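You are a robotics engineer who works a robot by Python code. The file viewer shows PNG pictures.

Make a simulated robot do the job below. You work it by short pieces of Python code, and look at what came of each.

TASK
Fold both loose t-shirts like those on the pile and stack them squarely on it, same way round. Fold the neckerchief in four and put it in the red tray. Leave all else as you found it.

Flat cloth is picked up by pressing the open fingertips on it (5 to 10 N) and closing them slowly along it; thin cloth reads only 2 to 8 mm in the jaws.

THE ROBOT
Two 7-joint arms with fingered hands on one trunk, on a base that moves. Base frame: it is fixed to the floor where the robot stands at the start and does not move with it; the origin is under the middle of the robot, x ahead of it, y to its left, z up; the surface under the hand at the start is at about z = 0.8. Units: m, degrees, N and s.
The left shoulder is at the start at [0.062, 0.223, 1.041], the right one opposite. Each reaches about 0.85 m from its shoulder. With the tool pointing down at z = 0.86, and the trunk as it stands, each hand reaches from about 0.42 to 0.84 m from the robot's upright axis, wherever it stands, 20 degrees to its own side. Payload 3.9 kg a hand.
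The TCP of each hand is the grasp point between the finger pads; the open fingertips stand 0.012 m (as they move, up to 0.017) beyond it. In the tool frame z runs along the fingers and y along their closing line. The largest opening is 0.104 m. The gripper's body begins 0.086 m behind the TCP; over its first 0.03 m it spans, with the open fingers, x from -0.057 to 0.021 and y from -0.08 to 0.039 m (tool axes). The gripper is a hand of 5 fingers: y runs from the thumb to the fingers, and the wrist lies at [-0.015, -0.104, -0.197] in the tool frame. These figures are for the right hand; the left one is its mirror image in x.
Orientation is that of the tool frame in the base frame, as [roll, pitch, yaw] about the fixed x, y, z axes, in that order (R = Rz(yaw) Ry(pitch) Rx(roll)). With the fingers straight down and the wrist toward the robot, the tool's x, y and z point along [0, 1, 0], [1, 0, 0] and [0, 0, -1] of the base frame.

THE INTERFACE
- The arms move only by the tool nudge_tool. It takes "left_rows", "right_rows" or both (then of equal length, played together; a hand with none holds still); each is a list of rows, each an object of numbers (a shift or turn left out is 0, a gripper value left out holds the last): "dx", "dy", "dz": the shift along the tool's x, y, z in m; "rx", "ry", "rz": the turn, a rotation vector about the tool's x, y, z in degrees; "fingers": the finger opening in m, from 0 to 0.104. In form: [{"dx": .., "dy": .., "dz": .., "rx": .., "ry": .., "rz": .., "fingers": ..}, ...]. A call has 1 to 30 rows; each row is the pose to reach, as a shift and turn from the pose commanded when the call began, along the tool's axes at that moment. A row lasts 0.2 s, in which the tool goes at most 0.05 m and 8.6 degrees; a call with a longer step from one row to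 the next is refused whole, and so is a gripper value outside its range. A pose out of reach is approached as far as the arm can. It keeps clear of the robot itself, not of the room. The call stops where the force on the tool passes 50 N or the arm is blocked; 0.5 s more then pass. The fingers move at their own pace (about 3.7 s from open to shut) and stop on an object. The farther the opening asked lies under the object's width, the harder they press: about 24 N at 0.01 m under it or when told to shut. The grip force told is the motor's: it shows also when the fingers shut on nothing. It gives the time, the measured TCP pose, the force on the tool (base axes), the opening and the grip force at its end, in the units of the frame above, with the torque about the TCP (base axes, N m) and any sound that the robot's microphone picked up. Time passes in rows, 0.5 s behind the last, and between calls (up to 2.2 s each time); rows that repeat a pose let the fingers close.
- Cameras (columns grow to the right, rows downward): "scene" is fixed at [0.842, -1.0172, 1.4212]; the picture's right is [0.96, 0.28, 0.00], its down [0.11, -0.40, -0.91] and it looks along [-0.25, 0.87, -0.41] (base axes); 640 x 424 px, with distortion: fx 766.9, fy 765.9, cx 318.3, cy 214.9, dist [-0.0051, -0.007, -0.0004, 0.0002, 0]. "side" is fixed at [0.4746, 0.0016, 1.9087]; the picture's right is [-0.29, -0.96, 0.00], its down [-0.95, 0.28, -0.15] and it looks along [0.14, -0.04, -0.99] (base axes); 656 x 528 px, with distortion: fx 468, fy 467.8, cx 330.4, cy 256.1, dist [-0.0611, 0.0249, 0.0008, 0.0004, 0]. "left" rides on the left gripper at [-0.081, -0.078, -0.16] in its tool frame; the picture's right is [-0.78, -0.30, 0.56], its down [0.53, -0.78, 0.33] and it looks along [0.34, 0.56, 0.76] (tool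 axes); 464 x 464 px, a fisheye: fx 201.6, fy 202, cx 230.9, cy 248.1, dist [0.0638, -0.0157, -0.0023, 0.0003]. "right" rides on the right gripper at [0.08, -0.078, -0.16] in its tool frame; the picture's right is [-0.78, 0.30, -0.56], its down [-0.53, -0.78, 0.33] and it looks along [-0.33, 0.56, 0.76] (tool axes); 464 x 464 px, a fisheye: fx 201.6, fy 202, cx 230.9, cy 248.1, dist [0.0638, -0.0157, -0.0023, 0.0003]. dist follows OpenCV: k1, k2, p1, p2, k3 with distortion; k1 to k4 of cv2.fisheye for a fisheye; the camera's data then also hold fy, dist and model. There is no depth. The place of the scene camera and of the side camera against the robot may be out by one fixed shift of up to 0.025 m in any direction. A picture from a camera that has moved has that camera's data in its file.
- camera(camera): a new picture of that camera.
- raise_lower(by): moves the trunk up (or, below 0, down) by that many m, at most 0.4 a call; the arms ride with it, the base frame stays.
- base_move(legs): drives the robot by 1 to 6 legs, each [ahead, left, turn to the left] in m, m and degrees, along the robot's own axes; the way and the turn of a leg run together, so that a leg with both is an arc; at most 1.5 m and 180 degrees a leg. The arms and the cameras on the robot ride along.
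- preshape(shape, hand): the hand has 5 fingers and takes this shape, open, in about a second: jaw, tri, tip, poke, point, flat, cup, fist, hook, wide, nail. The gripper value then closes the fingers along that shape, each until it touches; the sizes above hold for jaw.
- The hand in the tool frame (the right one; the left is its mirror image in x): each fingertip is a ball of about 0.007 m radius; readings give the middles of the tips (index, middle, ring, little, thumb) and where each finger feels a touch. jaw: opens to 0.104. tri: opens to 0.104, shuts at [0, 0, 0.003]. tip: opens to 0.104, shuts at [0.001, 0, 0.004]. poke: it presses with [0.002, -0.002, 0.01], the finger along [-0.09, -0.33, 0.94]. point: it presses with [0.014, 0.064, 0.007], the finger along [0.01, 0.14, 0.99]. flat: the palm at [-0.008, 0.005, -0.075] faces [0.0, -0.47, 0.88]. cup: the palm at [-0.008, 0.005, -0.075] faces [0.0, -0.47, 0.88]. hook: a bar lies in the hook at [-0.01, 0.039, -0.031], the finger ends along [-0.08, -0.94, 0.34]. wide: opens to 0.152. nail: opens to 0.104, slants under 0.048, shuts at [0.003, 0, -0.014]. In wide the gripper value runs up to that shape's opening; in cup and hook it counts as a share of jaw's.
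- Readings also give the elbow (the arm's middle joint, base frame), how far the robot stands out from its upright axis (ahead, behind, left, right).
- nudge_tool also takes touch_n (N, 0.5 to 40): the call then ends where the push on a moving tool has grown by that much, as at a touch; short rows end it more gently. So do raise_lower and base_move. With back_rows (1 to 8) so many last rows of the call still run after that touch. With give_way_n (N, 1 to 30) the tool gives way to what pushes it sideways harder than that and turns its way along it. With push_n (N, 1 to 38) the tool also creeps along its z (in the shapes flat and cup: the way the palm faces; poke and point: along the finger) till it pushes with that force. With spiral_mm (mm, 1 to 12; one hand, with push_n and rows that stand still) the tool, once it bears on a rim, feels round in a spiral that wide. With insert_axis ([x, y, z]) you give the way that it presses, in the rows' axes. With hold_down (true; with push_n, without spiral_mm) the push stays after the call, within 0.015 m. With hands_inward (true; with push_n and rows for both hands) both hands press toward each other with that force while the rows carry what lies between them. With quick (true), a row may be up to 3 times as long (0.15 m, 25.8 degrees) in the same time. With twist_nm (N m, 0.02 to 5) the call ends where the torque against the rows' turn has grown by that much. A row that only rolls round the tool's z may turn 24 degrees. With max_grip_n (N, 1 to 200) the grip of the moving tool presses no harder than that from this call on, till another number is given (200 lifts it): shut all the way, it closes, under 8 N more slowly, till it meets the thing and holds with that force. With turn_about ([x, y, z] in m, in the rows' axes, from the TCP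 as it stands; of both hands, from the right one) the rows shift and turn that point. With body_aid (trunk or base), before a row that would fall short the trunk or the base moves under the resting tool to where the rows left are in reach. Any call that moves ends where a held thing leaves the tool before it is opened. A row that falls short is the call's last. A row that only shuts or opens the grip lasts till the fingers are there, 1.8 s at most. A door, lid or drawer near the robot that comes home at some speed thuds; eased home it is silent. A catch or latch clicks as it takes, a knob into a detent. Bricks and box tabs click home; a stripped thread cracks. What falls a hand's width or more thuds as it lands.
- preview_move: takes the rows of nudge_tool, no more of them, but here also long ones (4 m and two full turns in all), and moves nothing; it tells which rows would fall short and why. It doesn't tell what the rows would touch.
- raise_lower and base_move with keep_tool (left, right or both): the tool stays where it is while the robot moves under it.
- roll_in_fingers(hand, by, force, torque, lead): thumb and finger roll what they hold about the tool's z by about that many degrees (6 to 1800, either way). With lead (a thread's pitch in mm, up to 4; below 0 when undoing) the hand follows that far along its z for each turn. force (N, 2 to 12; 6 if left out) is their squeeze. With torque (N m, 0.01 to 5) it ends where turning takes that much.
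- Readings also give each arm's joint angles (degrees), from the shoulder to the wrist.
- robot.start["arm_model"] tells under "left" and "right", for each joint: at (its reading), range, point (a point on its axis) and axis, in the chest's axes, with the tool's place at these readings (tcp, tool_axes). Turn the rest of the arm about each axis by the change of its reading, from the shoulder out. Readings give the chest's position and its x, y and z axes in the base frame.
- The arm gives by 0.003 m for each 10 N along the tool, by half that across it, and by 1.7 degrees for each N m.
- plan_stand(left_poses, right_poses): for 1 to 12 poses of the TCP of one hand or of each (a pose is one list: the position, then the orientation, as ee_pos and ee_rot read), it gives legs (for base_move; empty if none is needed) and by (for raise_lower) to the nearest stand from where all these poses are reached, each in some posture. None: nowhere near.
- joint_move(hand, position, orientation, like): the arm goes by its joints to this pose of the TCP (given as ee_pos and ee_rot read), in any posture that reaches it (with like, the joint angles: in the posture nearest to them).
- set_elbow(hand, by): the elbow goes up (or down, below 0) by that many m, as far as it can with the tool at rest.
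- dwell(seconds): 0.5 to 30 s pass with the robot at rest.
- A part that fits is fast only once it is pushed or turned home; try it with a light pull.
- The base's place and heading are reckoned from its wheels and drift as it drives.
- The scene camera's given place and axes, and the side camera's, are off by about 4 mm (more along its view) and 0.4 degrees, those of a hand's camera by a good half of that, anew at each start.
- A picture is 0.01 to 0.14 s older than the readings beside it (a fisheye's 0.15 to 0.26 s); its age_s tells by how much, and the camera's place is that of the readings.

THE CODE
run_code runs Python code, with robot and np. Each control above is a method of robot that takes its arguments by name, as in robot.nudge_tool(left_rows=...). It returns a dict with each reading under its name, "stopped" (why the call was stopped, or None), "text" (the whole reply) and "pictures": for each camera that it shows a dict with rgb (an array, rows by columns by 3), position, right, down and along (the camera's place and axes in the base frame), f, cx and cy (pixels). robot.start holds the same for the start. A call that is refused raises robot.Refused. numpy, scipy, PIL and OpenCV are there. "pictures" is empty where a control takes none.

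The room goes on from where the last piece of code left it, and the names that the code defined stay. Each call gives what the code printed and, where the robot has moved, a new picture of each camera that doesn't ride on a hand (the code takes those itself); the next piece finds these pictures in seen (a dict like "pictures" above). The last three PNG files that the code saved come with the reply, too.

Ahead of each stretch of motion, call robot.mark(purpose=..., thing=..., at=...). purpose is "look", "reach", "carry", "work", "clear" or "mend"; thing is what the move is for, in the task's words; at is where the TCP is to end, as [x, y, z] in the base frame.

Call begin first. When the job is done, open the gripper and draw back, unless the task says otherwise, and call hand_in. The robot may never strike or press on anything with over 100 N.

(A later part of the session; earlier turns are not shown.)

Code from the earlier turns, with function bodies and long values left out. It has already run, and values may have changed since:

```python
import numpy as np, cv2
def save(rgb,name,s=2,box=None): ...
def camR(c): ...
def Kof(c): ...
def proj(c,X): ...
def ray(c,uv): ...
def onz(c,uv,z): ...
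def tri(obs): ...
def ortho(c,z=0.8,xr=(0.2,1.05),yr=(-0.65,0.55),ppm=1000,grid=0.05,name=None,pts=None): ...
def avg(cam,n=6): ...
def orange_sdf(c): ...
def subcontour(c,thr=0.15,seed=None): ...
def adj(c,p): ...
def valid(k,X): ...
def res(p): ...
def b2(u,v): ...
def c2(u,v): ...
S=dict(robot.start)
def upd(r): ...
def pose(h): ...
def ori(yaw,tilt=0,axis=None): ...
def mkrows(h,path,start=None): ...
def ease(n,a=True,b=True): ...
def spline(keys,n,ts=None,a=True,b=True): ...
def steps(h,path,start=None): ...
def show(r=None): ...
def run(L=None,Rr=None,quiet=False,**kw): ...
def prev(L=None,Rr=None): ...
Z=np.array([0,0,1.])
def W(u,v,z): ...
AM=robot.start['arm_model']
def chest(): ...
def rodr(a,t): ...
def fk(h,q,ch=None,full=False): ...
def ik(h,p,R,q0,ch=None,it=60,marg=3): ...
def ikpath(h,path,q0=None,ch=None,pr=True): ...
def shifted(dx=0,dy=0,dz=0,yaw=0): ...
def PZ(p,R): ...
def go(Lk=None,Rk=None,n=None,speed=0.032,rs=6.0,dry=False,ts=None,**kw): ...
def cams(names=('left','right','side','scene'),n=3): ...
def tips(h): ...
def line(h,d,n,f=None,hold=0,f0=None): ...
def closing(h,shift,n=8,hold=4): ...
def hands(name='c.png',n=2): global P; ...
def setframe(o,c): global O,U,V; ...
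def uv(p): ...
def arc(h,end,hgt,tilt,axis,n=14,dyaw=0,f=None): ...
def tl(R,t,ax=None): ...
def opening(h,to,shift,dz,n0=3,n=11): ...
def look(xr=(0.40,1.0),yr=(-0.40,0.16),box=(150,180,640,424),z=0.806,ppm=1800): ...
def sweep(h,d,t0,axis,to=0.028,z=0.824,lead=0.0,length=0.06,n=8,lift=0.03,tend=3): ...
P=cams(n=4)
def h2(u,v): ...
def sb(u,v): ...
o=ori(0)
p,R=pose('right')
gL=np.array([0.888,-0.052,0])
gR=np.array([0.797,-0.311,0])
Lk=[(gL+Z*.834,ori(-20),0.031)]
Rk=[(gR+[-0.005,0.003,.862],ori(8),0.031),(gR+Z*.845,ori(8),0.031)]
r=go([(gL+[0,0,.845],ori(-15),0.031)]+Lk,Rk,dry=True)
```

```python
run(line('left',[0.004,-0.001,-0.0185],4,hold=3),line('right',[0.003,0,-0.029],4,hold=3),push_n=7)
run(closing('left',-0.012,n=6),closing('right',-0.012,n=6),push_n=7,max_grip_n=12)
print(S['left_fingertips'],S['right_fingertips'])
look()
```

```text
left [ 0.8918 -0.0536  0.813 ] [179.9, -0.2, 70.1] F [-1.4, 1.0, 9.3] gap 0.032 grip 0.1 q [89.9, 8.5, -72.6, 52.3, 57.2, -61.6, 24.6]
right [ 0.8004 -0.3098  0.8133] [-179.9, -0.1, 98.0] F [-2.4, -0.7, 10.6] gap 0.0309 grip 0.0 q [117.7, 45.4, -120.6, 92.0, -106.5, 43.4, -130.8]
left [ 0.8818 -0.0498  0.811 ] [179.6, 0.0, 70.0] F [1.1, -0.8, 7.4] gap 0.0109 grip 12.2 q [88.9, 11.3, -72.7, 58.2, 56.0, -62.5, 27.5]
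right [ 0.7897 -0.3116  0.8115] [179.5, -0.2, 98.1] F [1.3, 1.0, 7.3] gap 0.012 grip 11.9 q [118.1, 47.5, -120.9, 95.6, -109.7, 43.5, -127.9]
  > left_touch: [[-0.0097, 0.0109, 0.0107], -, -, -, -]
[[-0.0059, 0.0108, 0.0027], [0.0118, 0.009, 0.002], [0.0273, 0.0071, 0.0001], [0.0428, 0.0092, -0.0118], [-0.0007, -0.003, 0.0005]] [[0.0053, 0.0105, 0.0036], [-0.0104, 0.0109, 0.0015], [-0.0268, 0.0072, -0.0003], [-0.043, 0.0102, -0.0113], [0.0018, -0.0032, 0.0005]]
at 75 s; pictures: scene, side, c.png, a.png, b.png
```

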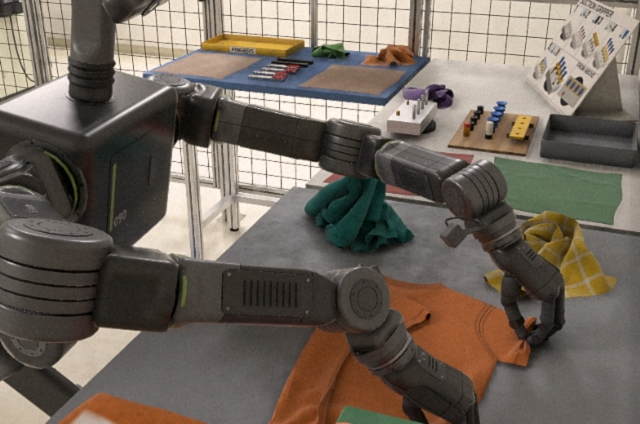

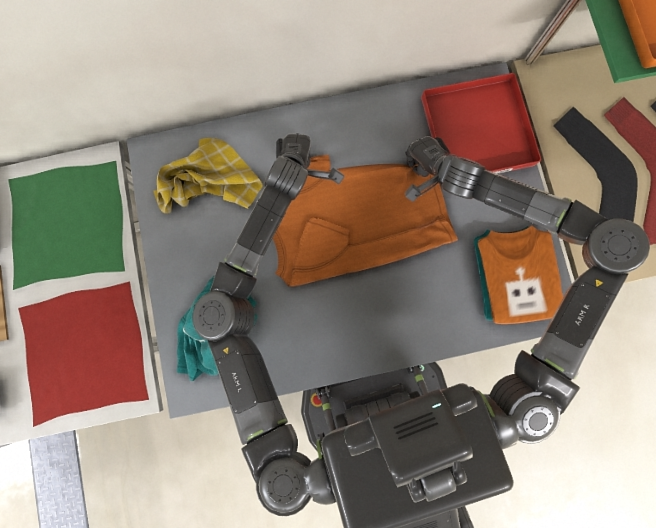

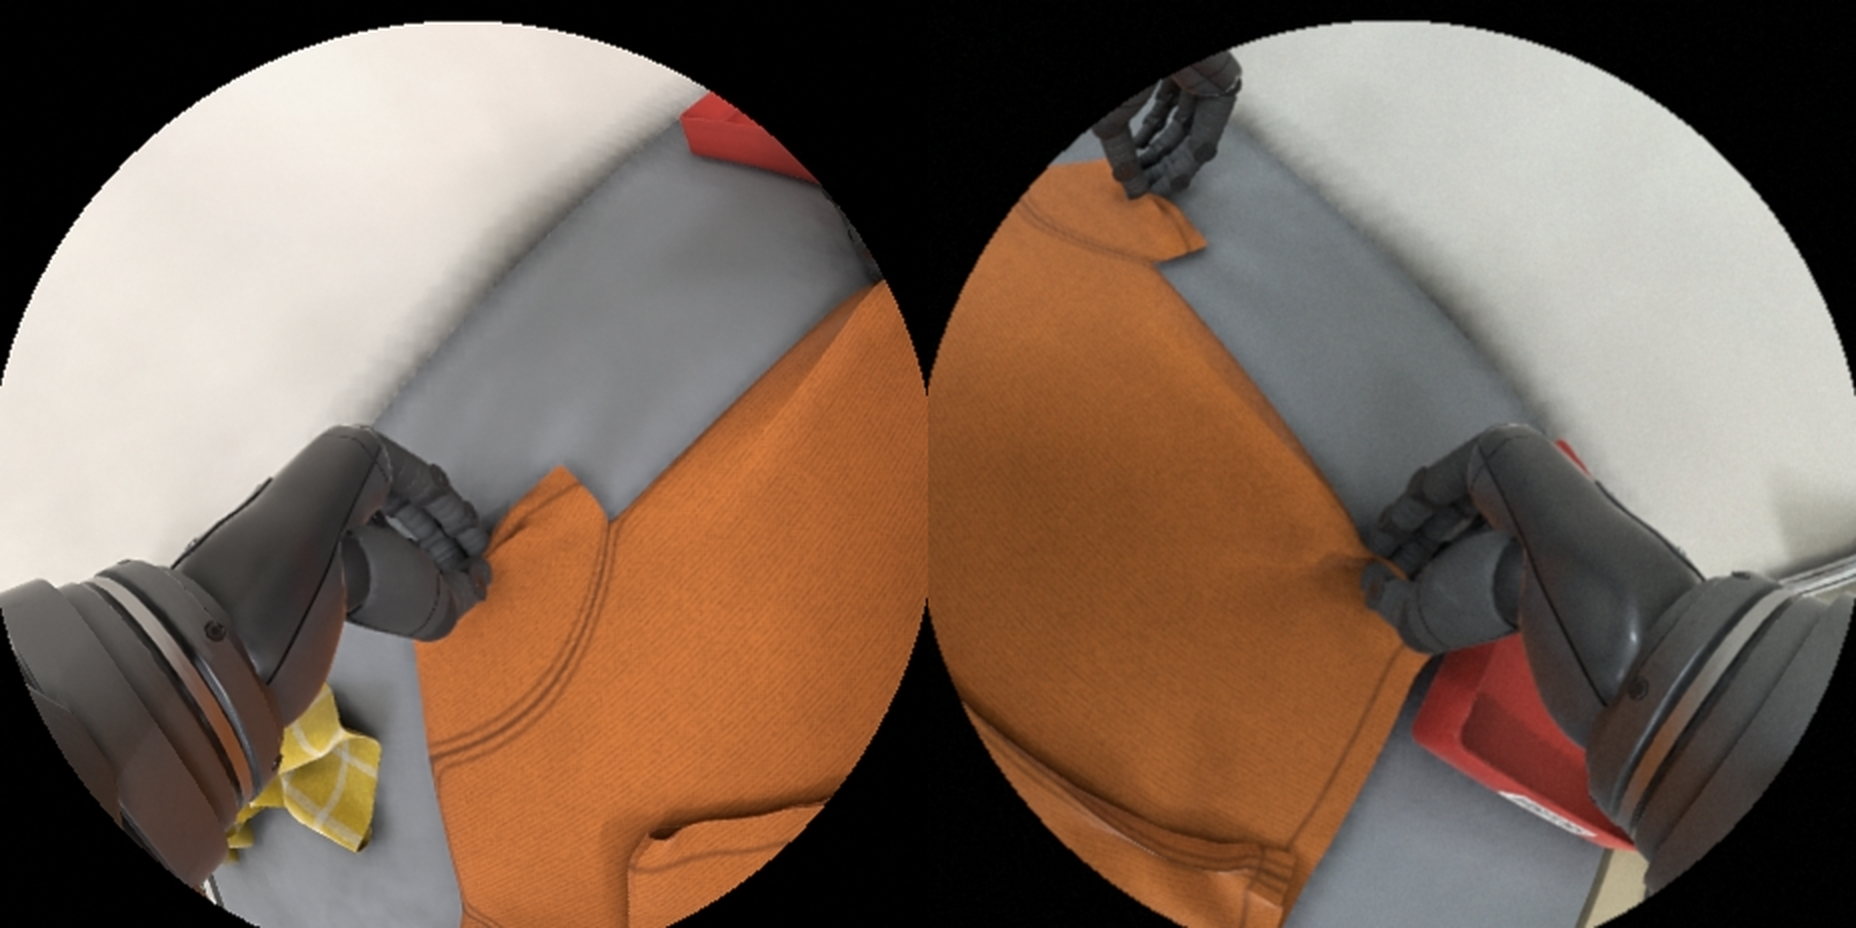

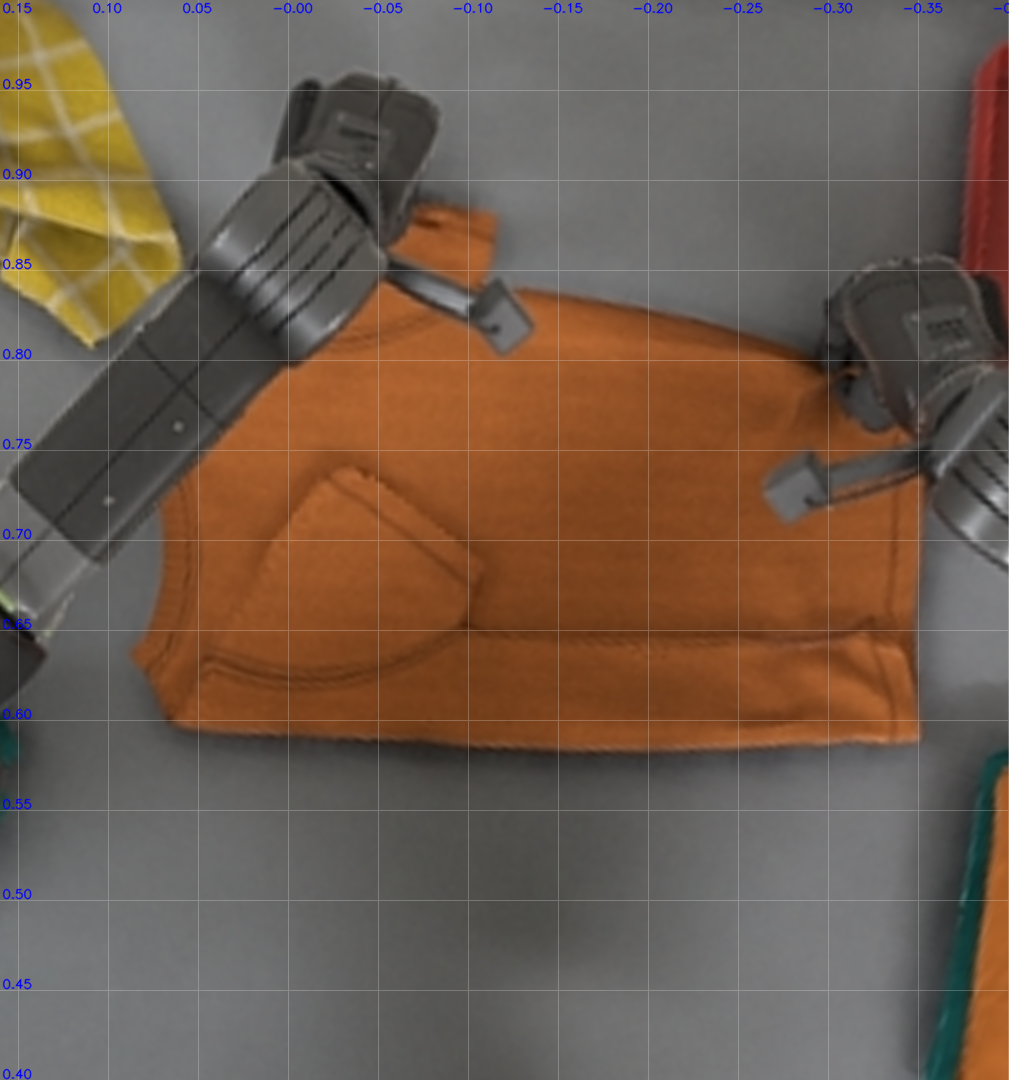

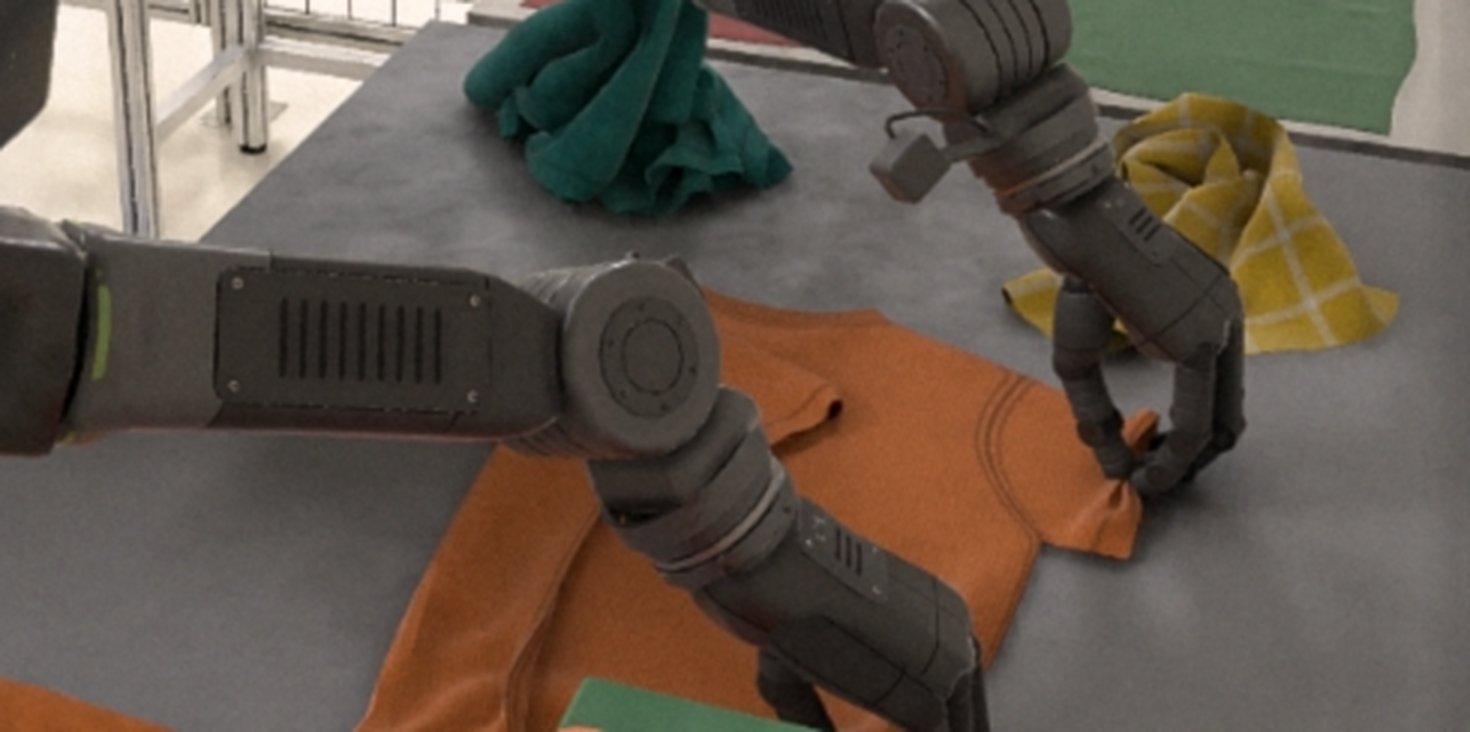

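```python
setframe((0.675,-0.35),(0.684,0.085))
pl,Rl=pose('left');pr,Rr_=pose('right');print(uv(pl),uv(pr))
ul,ur=uv(pl)[0],uv(pr)[0]
Lk=[(pl,Rl,None),(W(ul,.172,.872),tl(Rl,-7),None),(W(ul,.095,.912),tl(Rl,-15),None),(W(ul,.02,.888),tl(Rl,-23),None),(W(ul,-.018,.839),tl(Rl,-30),None)]
Rk=[(pr,Rr_,None),(W(ur,.109,.83),tl(Rr_,-7),None),(W(ur,.09,.848),tl(Rr_,-15),None),(W(ur,.07,.844),tl(Rr_,-23),None),(W(ur,.057,.832),tl(Rr_,-30),None)]
L=spline(Lk,15,ts=[0,1,2,3,4]);Rr=spline(Rk,15,ts=[0,1,2,3,4])
r=prev(L,Rr)
if 'every row' in r['text']:
    robot.mark(purpose='work',thing='orange t-shirt: fold the far side in',at=[float(x) for x in L[-1][0]])
    run(L,Rr); look(); print(S['left_elbow'],S['right_elbow'])
```

```text
[0.3044 0.2005] [0.0408 0.1139]
every row is in reach
left fingertips at the last pose, as now bent (base frame): [[0.671, -0.054, 0.837], [0.674, -0.037, 0.839], [0.677, -0.021, 0.843], [0.677, -0.007, 0.857], [0.66, -0.044, 0.833]]
right fingertips at the last pose, as now bent (base frame): [[0.742, -0.305, 0.83], [0.744, -0.321, 0.831], [0.742, -0.337, 0.834], [0.74, -0.352, 0.846], [0.729, -0.311, 0.825]]
STOPPED stopped in row 15 (right hand): the arm was blocked (forearm on something outside); the commanded pose is now the measured one
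left [ 0.6666 -0.0446  0.8467] [152.6, -8.6, 72.2] F [0.1, -0.2, -0.3] gap 0.0065 grip 12.0 q [80.0, 32.0, -83.8, 131.2, 9.4, -87.6, 70.9]
right [ 0.7361 -0.3036  0.8388] [150.9, 4.3, 97.8] F [-0.7, 0.2, -0.5] gap 0.0065 grip 12.4 q [44.5, 55.3, -38.7, 125.2, -163.1, 60.8, -131.5]
[0.509, 0.309, 0.941] [0.358, -0.555, 0.885]
at 81 s; pictures: scene, side, c.png, a.png, b.png
```

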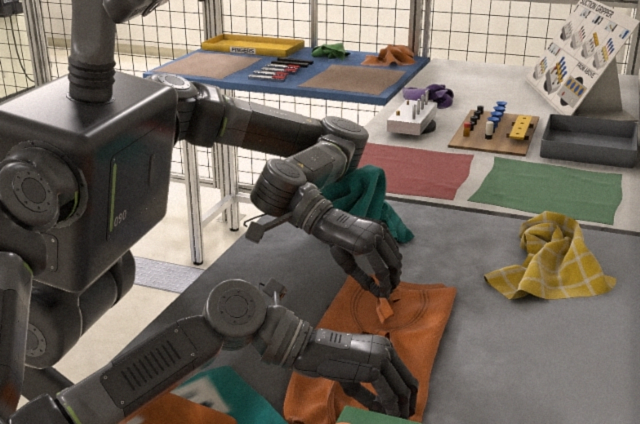

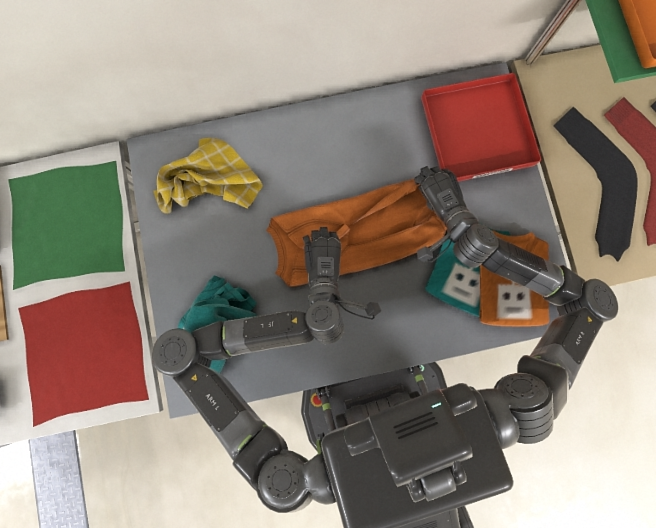

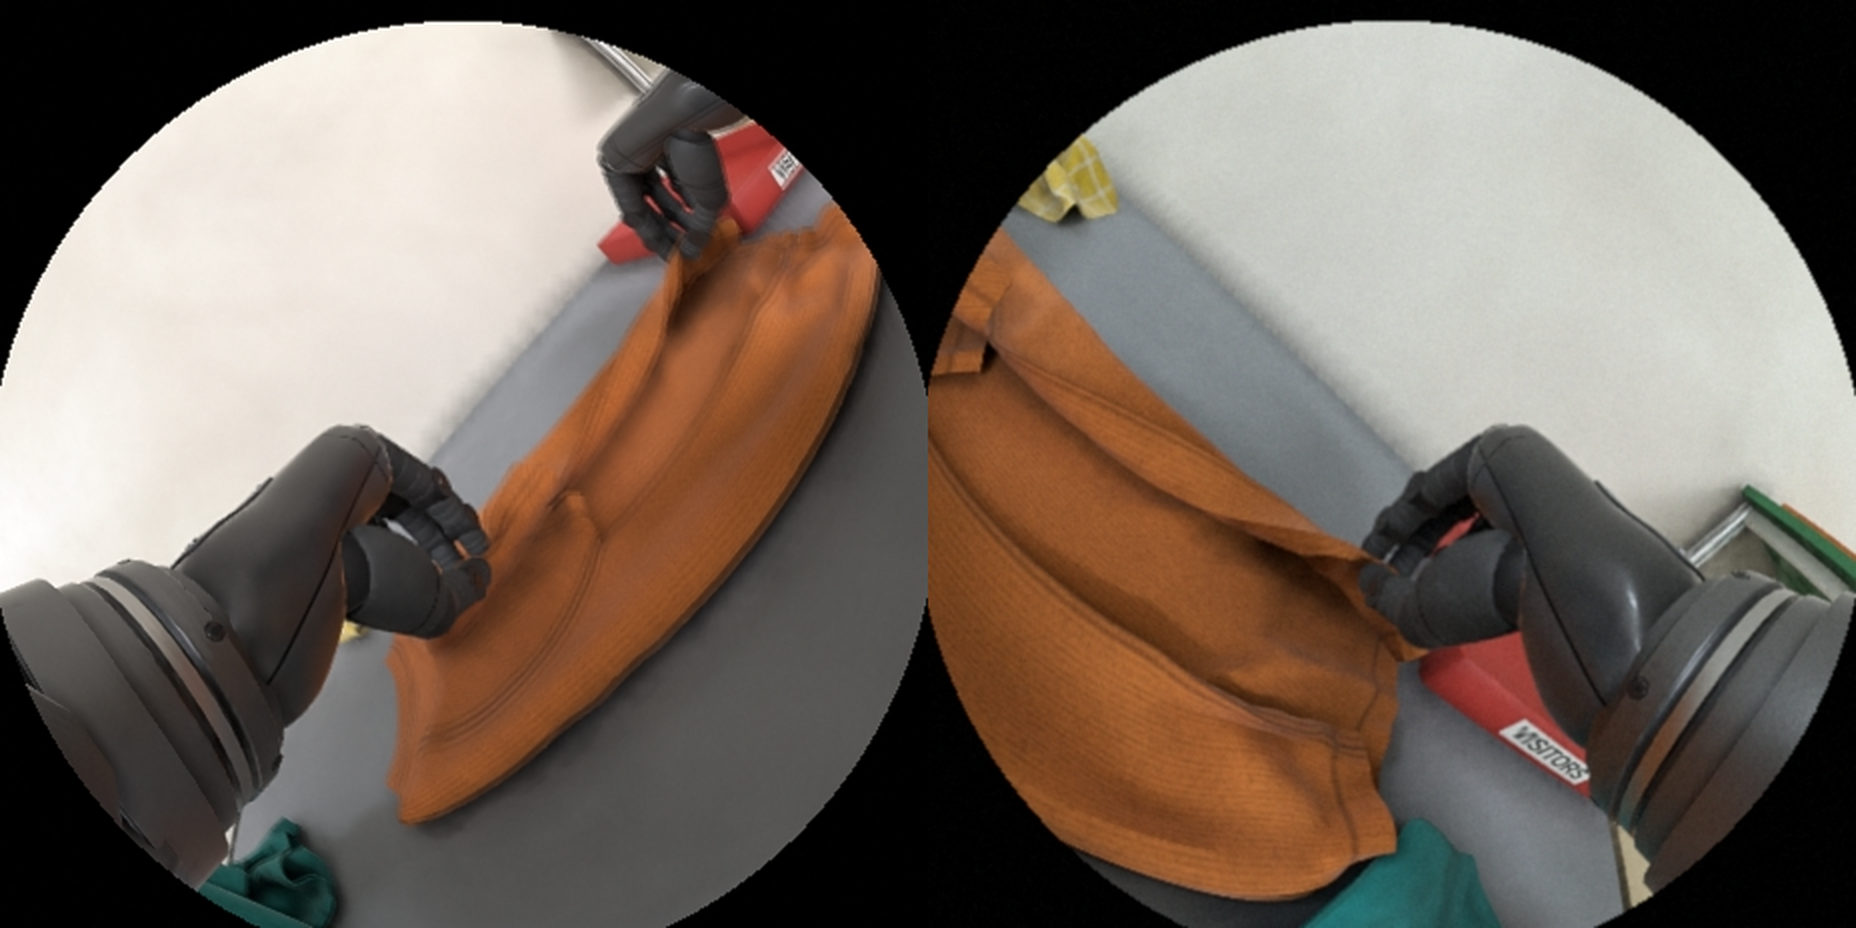

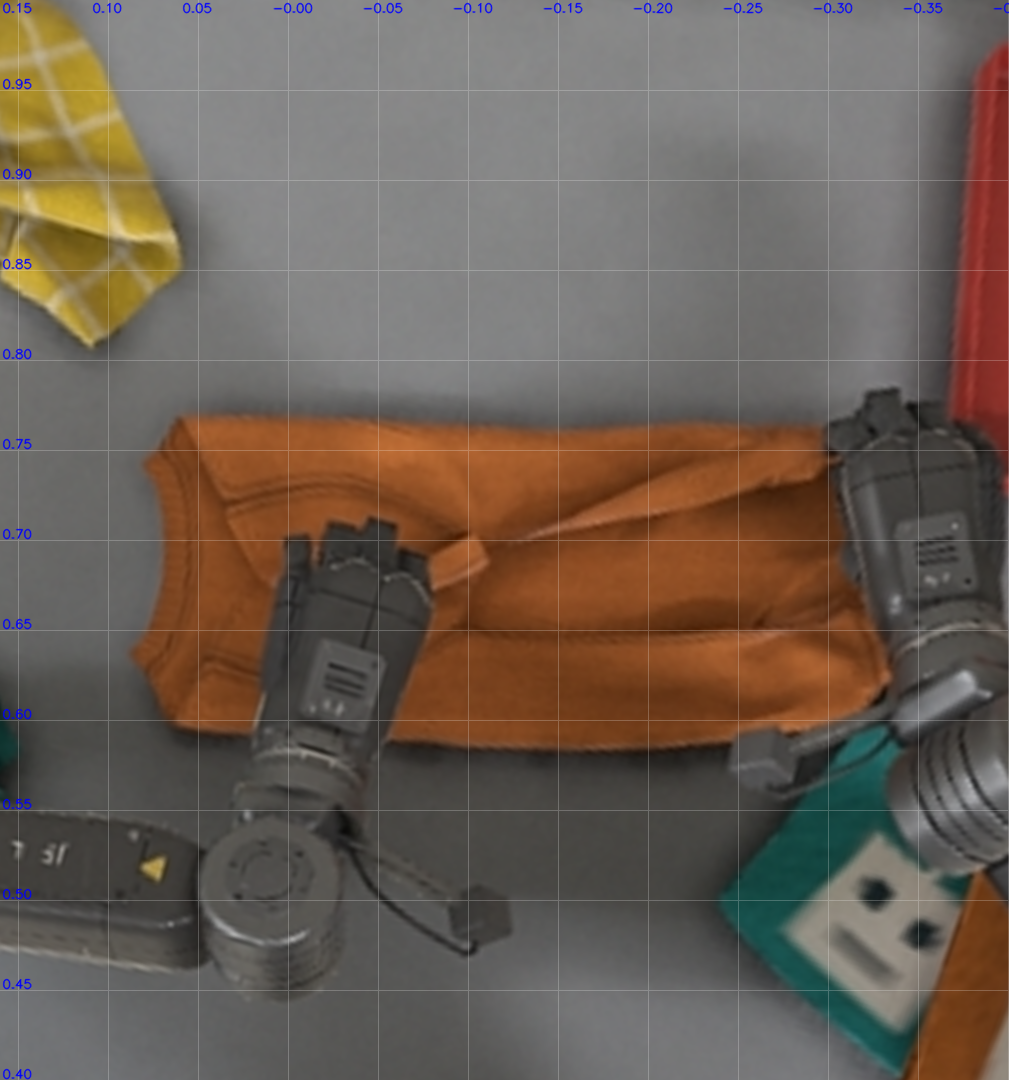

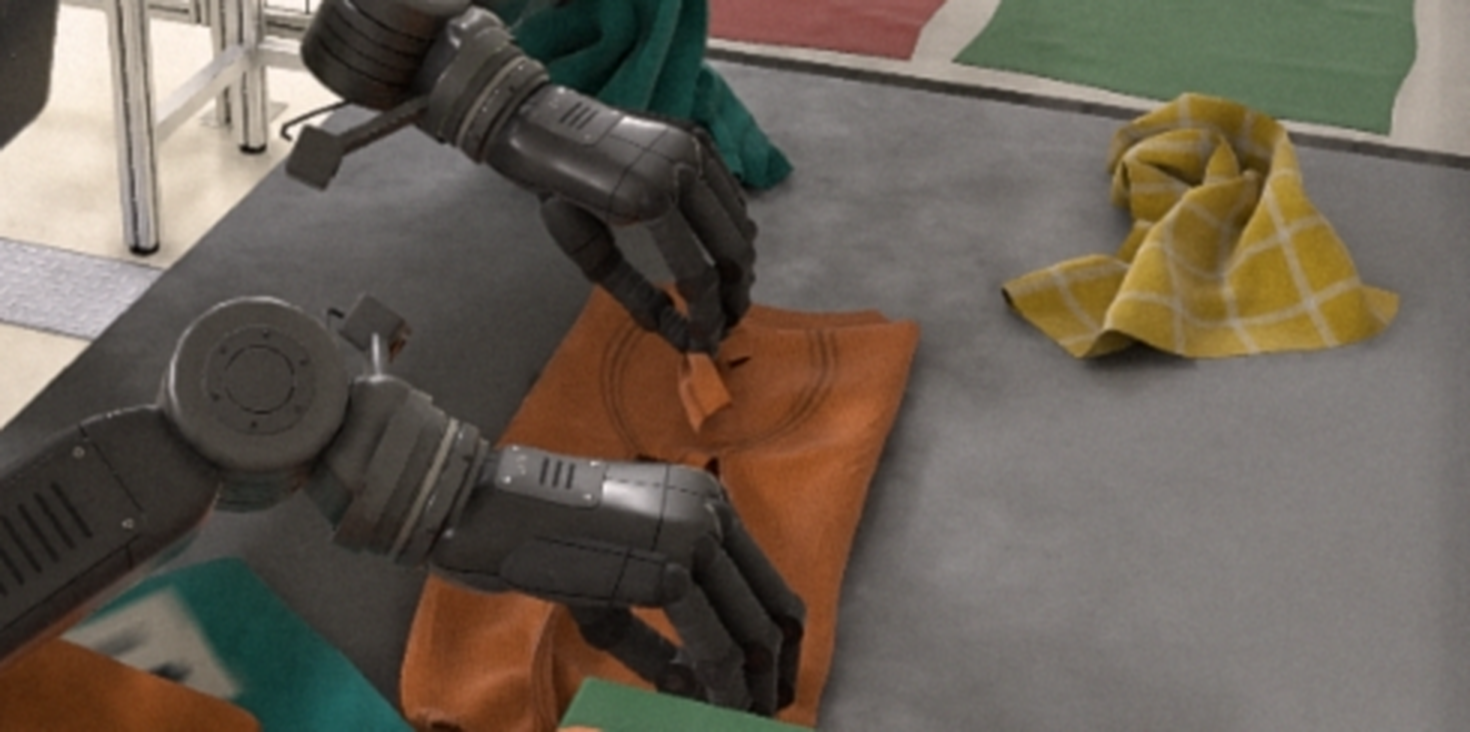

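```python
r=upd(robot.dwell(seconds=0.5)); print(r['text'])
P=cams(n=4)
ortho(P['side'],z=0.816,xr=(0.26,0.72),yr=(-0.68,-0.18),ppm=2100,grid=0.05,name='a.png')
save(P['scene']['rgb'],'b.png',4,(0,240,340,424))
```

```text
t: 81.1
left_ee_pos: [0.6667, -0.0445, 0.8464]
left_ee_rot: [152.6, -8.6, 72.2]
left_force: [0.2, -0.1, -0.3]
left_mean force: [0.07, -0.06, -0.35]
left_moment: [0.0, -0.03, 0.01]
left_finger_gap: 0.0065
left_grip_force: 12.1
left_shape: jaw
left_fingertips: [[-0.006, 0.0098, 0.0023], [0.011, 0.0068, 0.0034], [0.0271, 0.0049, 0.0001], [0.0435, 0.0075, -0.0114], [-0.0007, -0.003, 0.0005]]
left_joint angles: [79.9, 31.9, -83.8, 131.2, 9.4, -87.6, 70.8]
left_elbow: [0.509, 0.309, 0.94]
right_ee_pos: [0.7362, -0.3034, 0.8385]
right_ee_rot: [150.9, 4.4, 97.9]
right_force: [-0.6, 0.2, -0.5]
right_mean force: [-0.5, 0.23, -0.49]
right_moment: [0.0, -0.09, -0.03]
right_finger_gap: 0.0062
right_grip_force: 11.7
right_shape: jaw
right_fingertips: [[0.0059, 0.011, 0.0038], [-0.011, 0.0081, 0.0027], [-0.028, 0.005, -0.0002], [-0.0419, 0.0065, -0.012], [0.0019, -0.0039, 0.0014]]
right_joint angles: [44.5, 55.3, -38.8, 125.2, -163.1, 60.8, -131.5]
right_elbow: [0.358, -0.555, 0.885]
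trunk travel left (down, up): [-0.166, 0.226]
robot x, y, heading: [0.1721, -0.0692, -0.2]
stands out: [0.6, 0.43, 0.44, 0.56]
chest position: [0.1989, -0.0705, 1.0462]
chest axes: [[0.9831, -0.003, -0.1831], [0.0032, 1.0, 0.0008], [0.1831, -0.0014, 0.9831]]
stops so far: 1
at 81 s; pictures: scene, side, a.png, b.png
```

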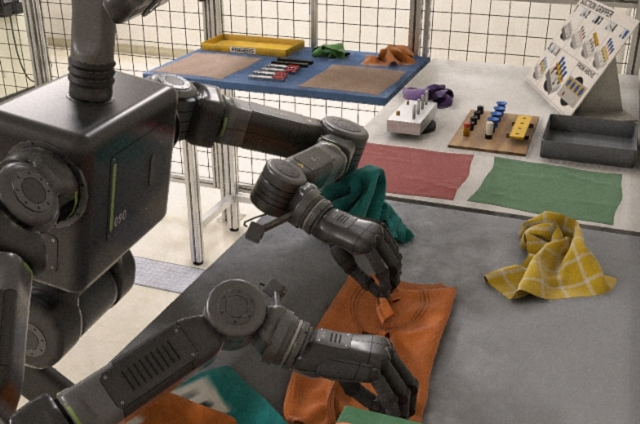

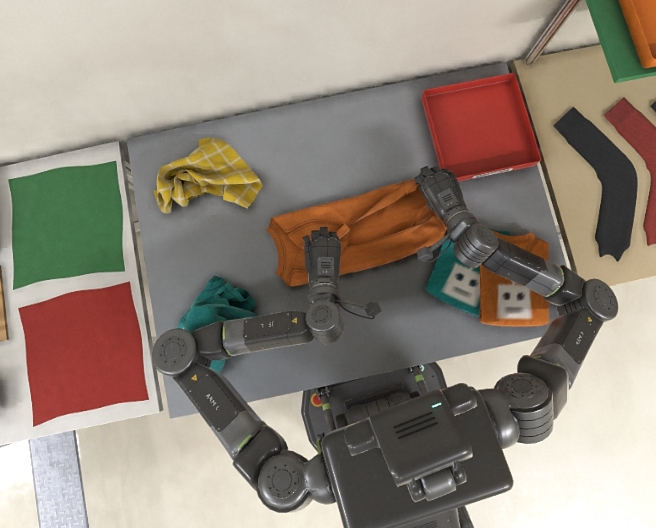

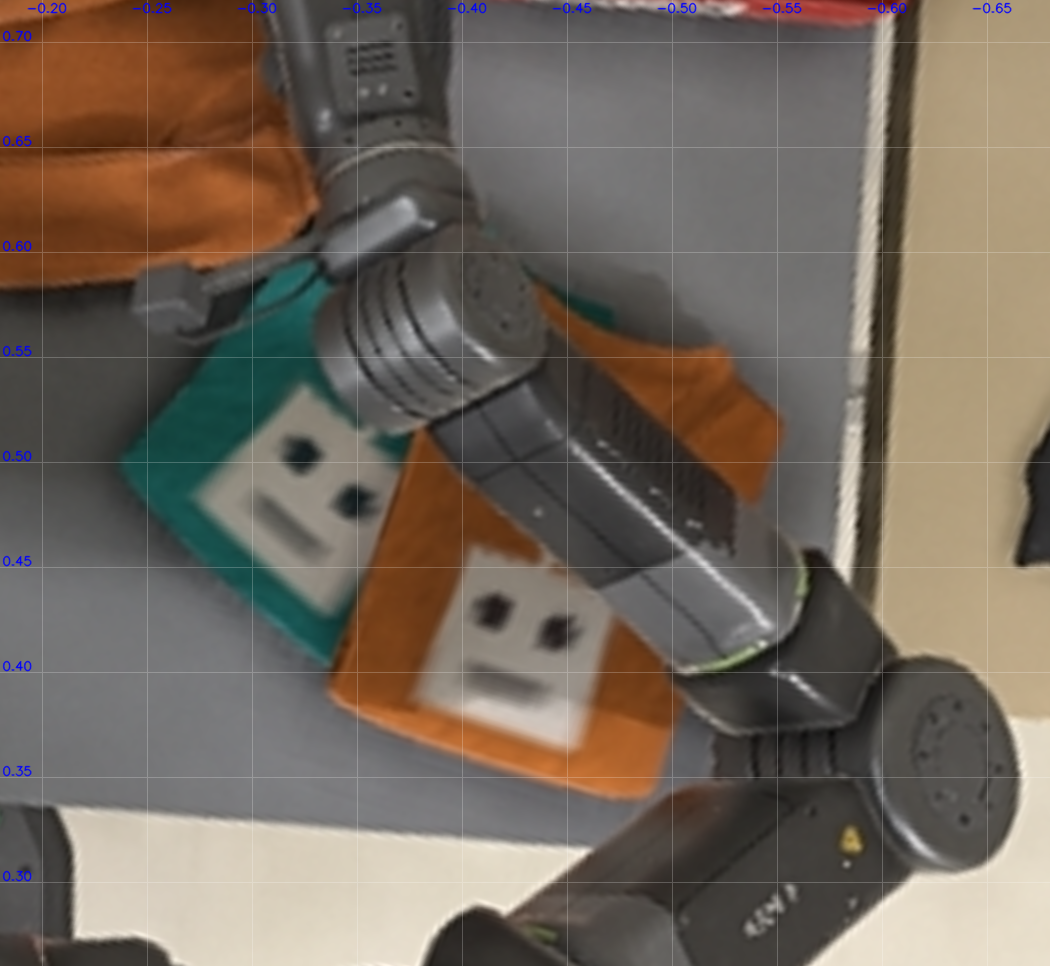

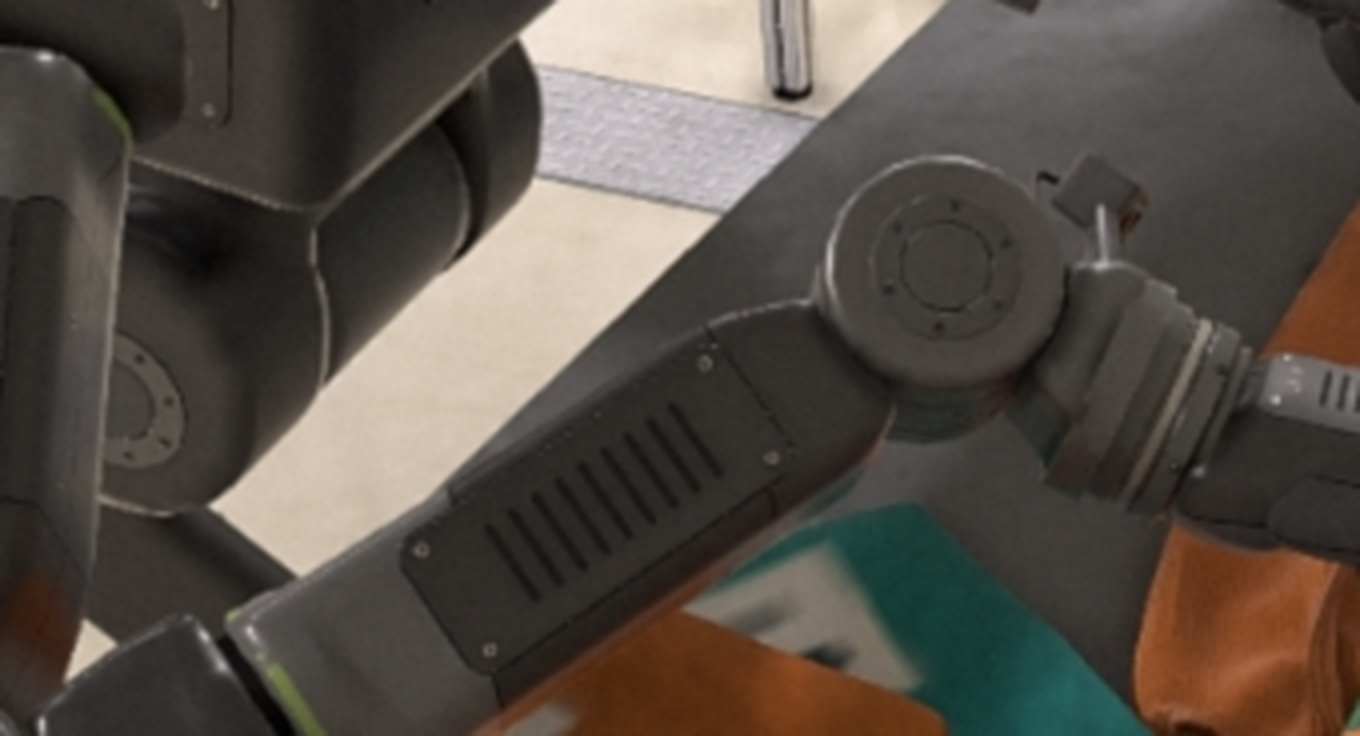

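```python
def family(h,p,R,q0,ch=None,step=4,nmax=60):
    rg=np.array(AM[h]['range']); q0,ep,er,_=ik(h,p,R,q0,ch,marg=0.5); out=[]
    if ep>0.003: return out
    for sg in(1,-1):
        q=q0.copy(); prevn=None; seq=[]
        for k in range(nmax):
            pp,Rt,pts,axs=fk(h,q,ch,True); seq.append((pts[3].copy(),q.copy()))
            J=np.r_[np.cross(axs,pp-pts).T,0.25*axs.T]; nv=np.linalg.svd(J)[2][-1]
            if prevn is None: nv*=sg
            elif nv@prevn<0: nv=-nv
            prevn=nv; q=q+nv*step
            if ((q<rg[:,0])|(q>rg[:,1])).any(): break
            q,ep,er,_=ik(h,p,R,q,ch,marg=0)
        out=seq[::-1] if sg==1 else out+seq[1:]
    return out
def famrep(h,p,R,q0,ch=None,tag=''):
    F=family(h,p,R,q0,ch)
    if not F: print(tag,'none');return
    zs=[f[0][2] for f in F]; a,b=int(np.argmin(zs)),int(np.argmax(zs))
    print(tag,'low',np.round(F[a][0],2),np.round(F[a][1]).astype(int),'high',np.round(F[b][0],2),np.round(F[b][1]).astype(int))
pr,Rr_=pose('right');q=S['right_joint angles']
for t in[0,5,10,15,20,30]:
    o=ikpath('right',[(pr,tl(Rr_,t))],pr=False)[0]
    print(t,np.round(o[3][3],3),np.round(o[0]));famrep('right',pr,tl(Rr_,t),o[0],tag='  ')
for t in[15,25]:
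    o=ikpath('right',[(pr-[0.06,0,0.01],tl(Rr_,t))],pr=False)[0]
    print(t,np.round(o[3][3],3),np.round(o[0]));famrep('right',pr-[0.06,0,0.01],tl(Rr_,t),o[0],tag='  back')
```

```text
0 [ 0.349 -0.513  0.823] [  34.   43.  -22.  124. -161.   65. -149.]
   low [ 0.34 -0.42  0.76] [  28   22   -6  125 -164   72 -171] high [ 0.36 -0.57  0.91] [  52   59  -48  125 -164   59 -125]
5 [ 0.376 -0.568  0.927] [  58.   59.  -52.  123. -156.   61. -127.]
   low [ 0.36 -0.42  0.76] [  32   22   -6  123 -162   79 -171] high [ 0.41 -0.56  1.11] [ 125   57 -133  123 -164   48  -85]
10 [ 0.387 -0.566  0.935] [  63.   59.  -54.  121. -148.   64. -130.]
   low [ 0.38 -0.41  0.77] [  35   22   -7  121 -160   85 -171] high [ 0.42 -0.54  1.15] [ 136   50 -145  121 -157   42  -80]
15 [ 0.398 -0.561  0.939] [  65.   57.  -54.  118. -141.   68. -133.]
   low [ 0.4  -0.41  0.78] [  39   21   -6  118 -158   91 -172] high [ 0.42 -0.53  1.16] [ 138   49 -145  118 -146   38  -87]
20 [ 0.409 -0.555  0.943] [  68.   56.  -54.  115. -135.   71. -136.]
   low [ 0.42 -0.41  0.79] [  43   22   -8  115 -155   96 -170] high [ 0.43 -0.52  1.18] [ 140   46 -146  115 -133   35  -95]
30 [ 0.431 -0.541  0.95 ] [  73.   52.  -54.  108. -125.   78. -141.]
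   low [ 0.45 -0.4   0.81] [  49   20   -9  108 -153  105 -171] high [ 0.44 -0.51  1.19] [ 140   43 -145  108 -105   34 -117]
15 [ 0.361 -0.582  0.945] [  59.   64.  -53.  131. -145.   69. -126.]
  back low [ 0.36 -0.42  0.76] [  30   22   -4  131 -158   94 -170] high [ 0.39 -0.56  1.14] [ 138   57 -145  131 -151   47  -86]
25 [ 0.384 -0.573  0.951] [  66.   61.  -54.  125. -131.   75. -132.]
  back low [ 0.39 -0.41  0.77] [  38   21   -4  125 -154  106 -170] high [ 0.4  -0.55  1.17] [ 142   52 -146  125 -129   41  -99]
at 81 s; pictures: none, as the robot has not moved
```

```python
robot.mark(purpose='mend',thing='lift the forearm off the pile',at=[0.736,-0.304,0.838])
pr,Rr_=pose('right')
run(None,[(pr+Z*0.001*i,tl(Rr_,3*i),None) for i in range(1,6)]);print(S['right_elbow'])
r=upd(robot.set_elbow(hand='right',by=0.15));show(r);print(S['right_elbow'])
r=upd(robot.set_elbow(hand='left',by=0.07));show(r);print(S['left_elbow'])
look()
ortho(P['side'],z=0.816,xr=(0.26,0.72),yr=(-0.68,-0.18),ppm=2100,grid=0.05,name='b.png')
```

```text
left [ 0.6668 -0.0444  0.8464] [152.6, -8.6, 72.2] F [0.0, 0.2, -0.4] gap 0.0065 grip 12.4 q [79.9, 31.9, -83.8, 131.3, 9.4, -87.6, 70.8]
right [ 0.7365 -0.3036  0.8432] [165.7, 2.2, 98.9] F [-0.5, -0.1, -0.1] gap 0.0062 grip 12.3 q [56.7, 52.4, -40.9, 118.8, -142.5, 73.2, -139.9]
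[0.397, -0.545, 0.905]
left [ 0.6668 -0.0444  0.8462] [152.6, -8.6, 72.2] F [0.0, -0.2, -0.3] gap 0.0065 grip 12.1 q [79.9, 31.9, -83.8, 131.2, 9.4, -87.6, 70.8]
right [ 0.7362 -0.3035  0.8433] [165.7, 2.1, 98.9] F [-0.2, -0.1, 0.0] gap 0.0062 grip 11.9 q [104.8, 62.1, -100.9, 119.0, -138.7, 54.4, -114.8]
[0.405, -0.574, 1.049]
left [ 0.6665 -0.0446  0.8462] [152.6, -8.6, 72.2] F [0.1, -0.2, -0.3] gap 0.0065 grip 12.1 q [94.8, 31.7, -98.8, 131.2, 13.4, -84.9, 84.2]
right [ 0.736  -0.3035  0.8431] [165.7, 2.2, 98.8] F [-0.3, 0.3, -0.2] gap 0.0062 grip 12.1 q [106.1, 61.9, -102.5, 118.9, -138.7, 54.0, -114.1]
[0.525, 0.307, 1.008]
at 86 s; pictures: scene, side, c.png, a.png, b.png
```

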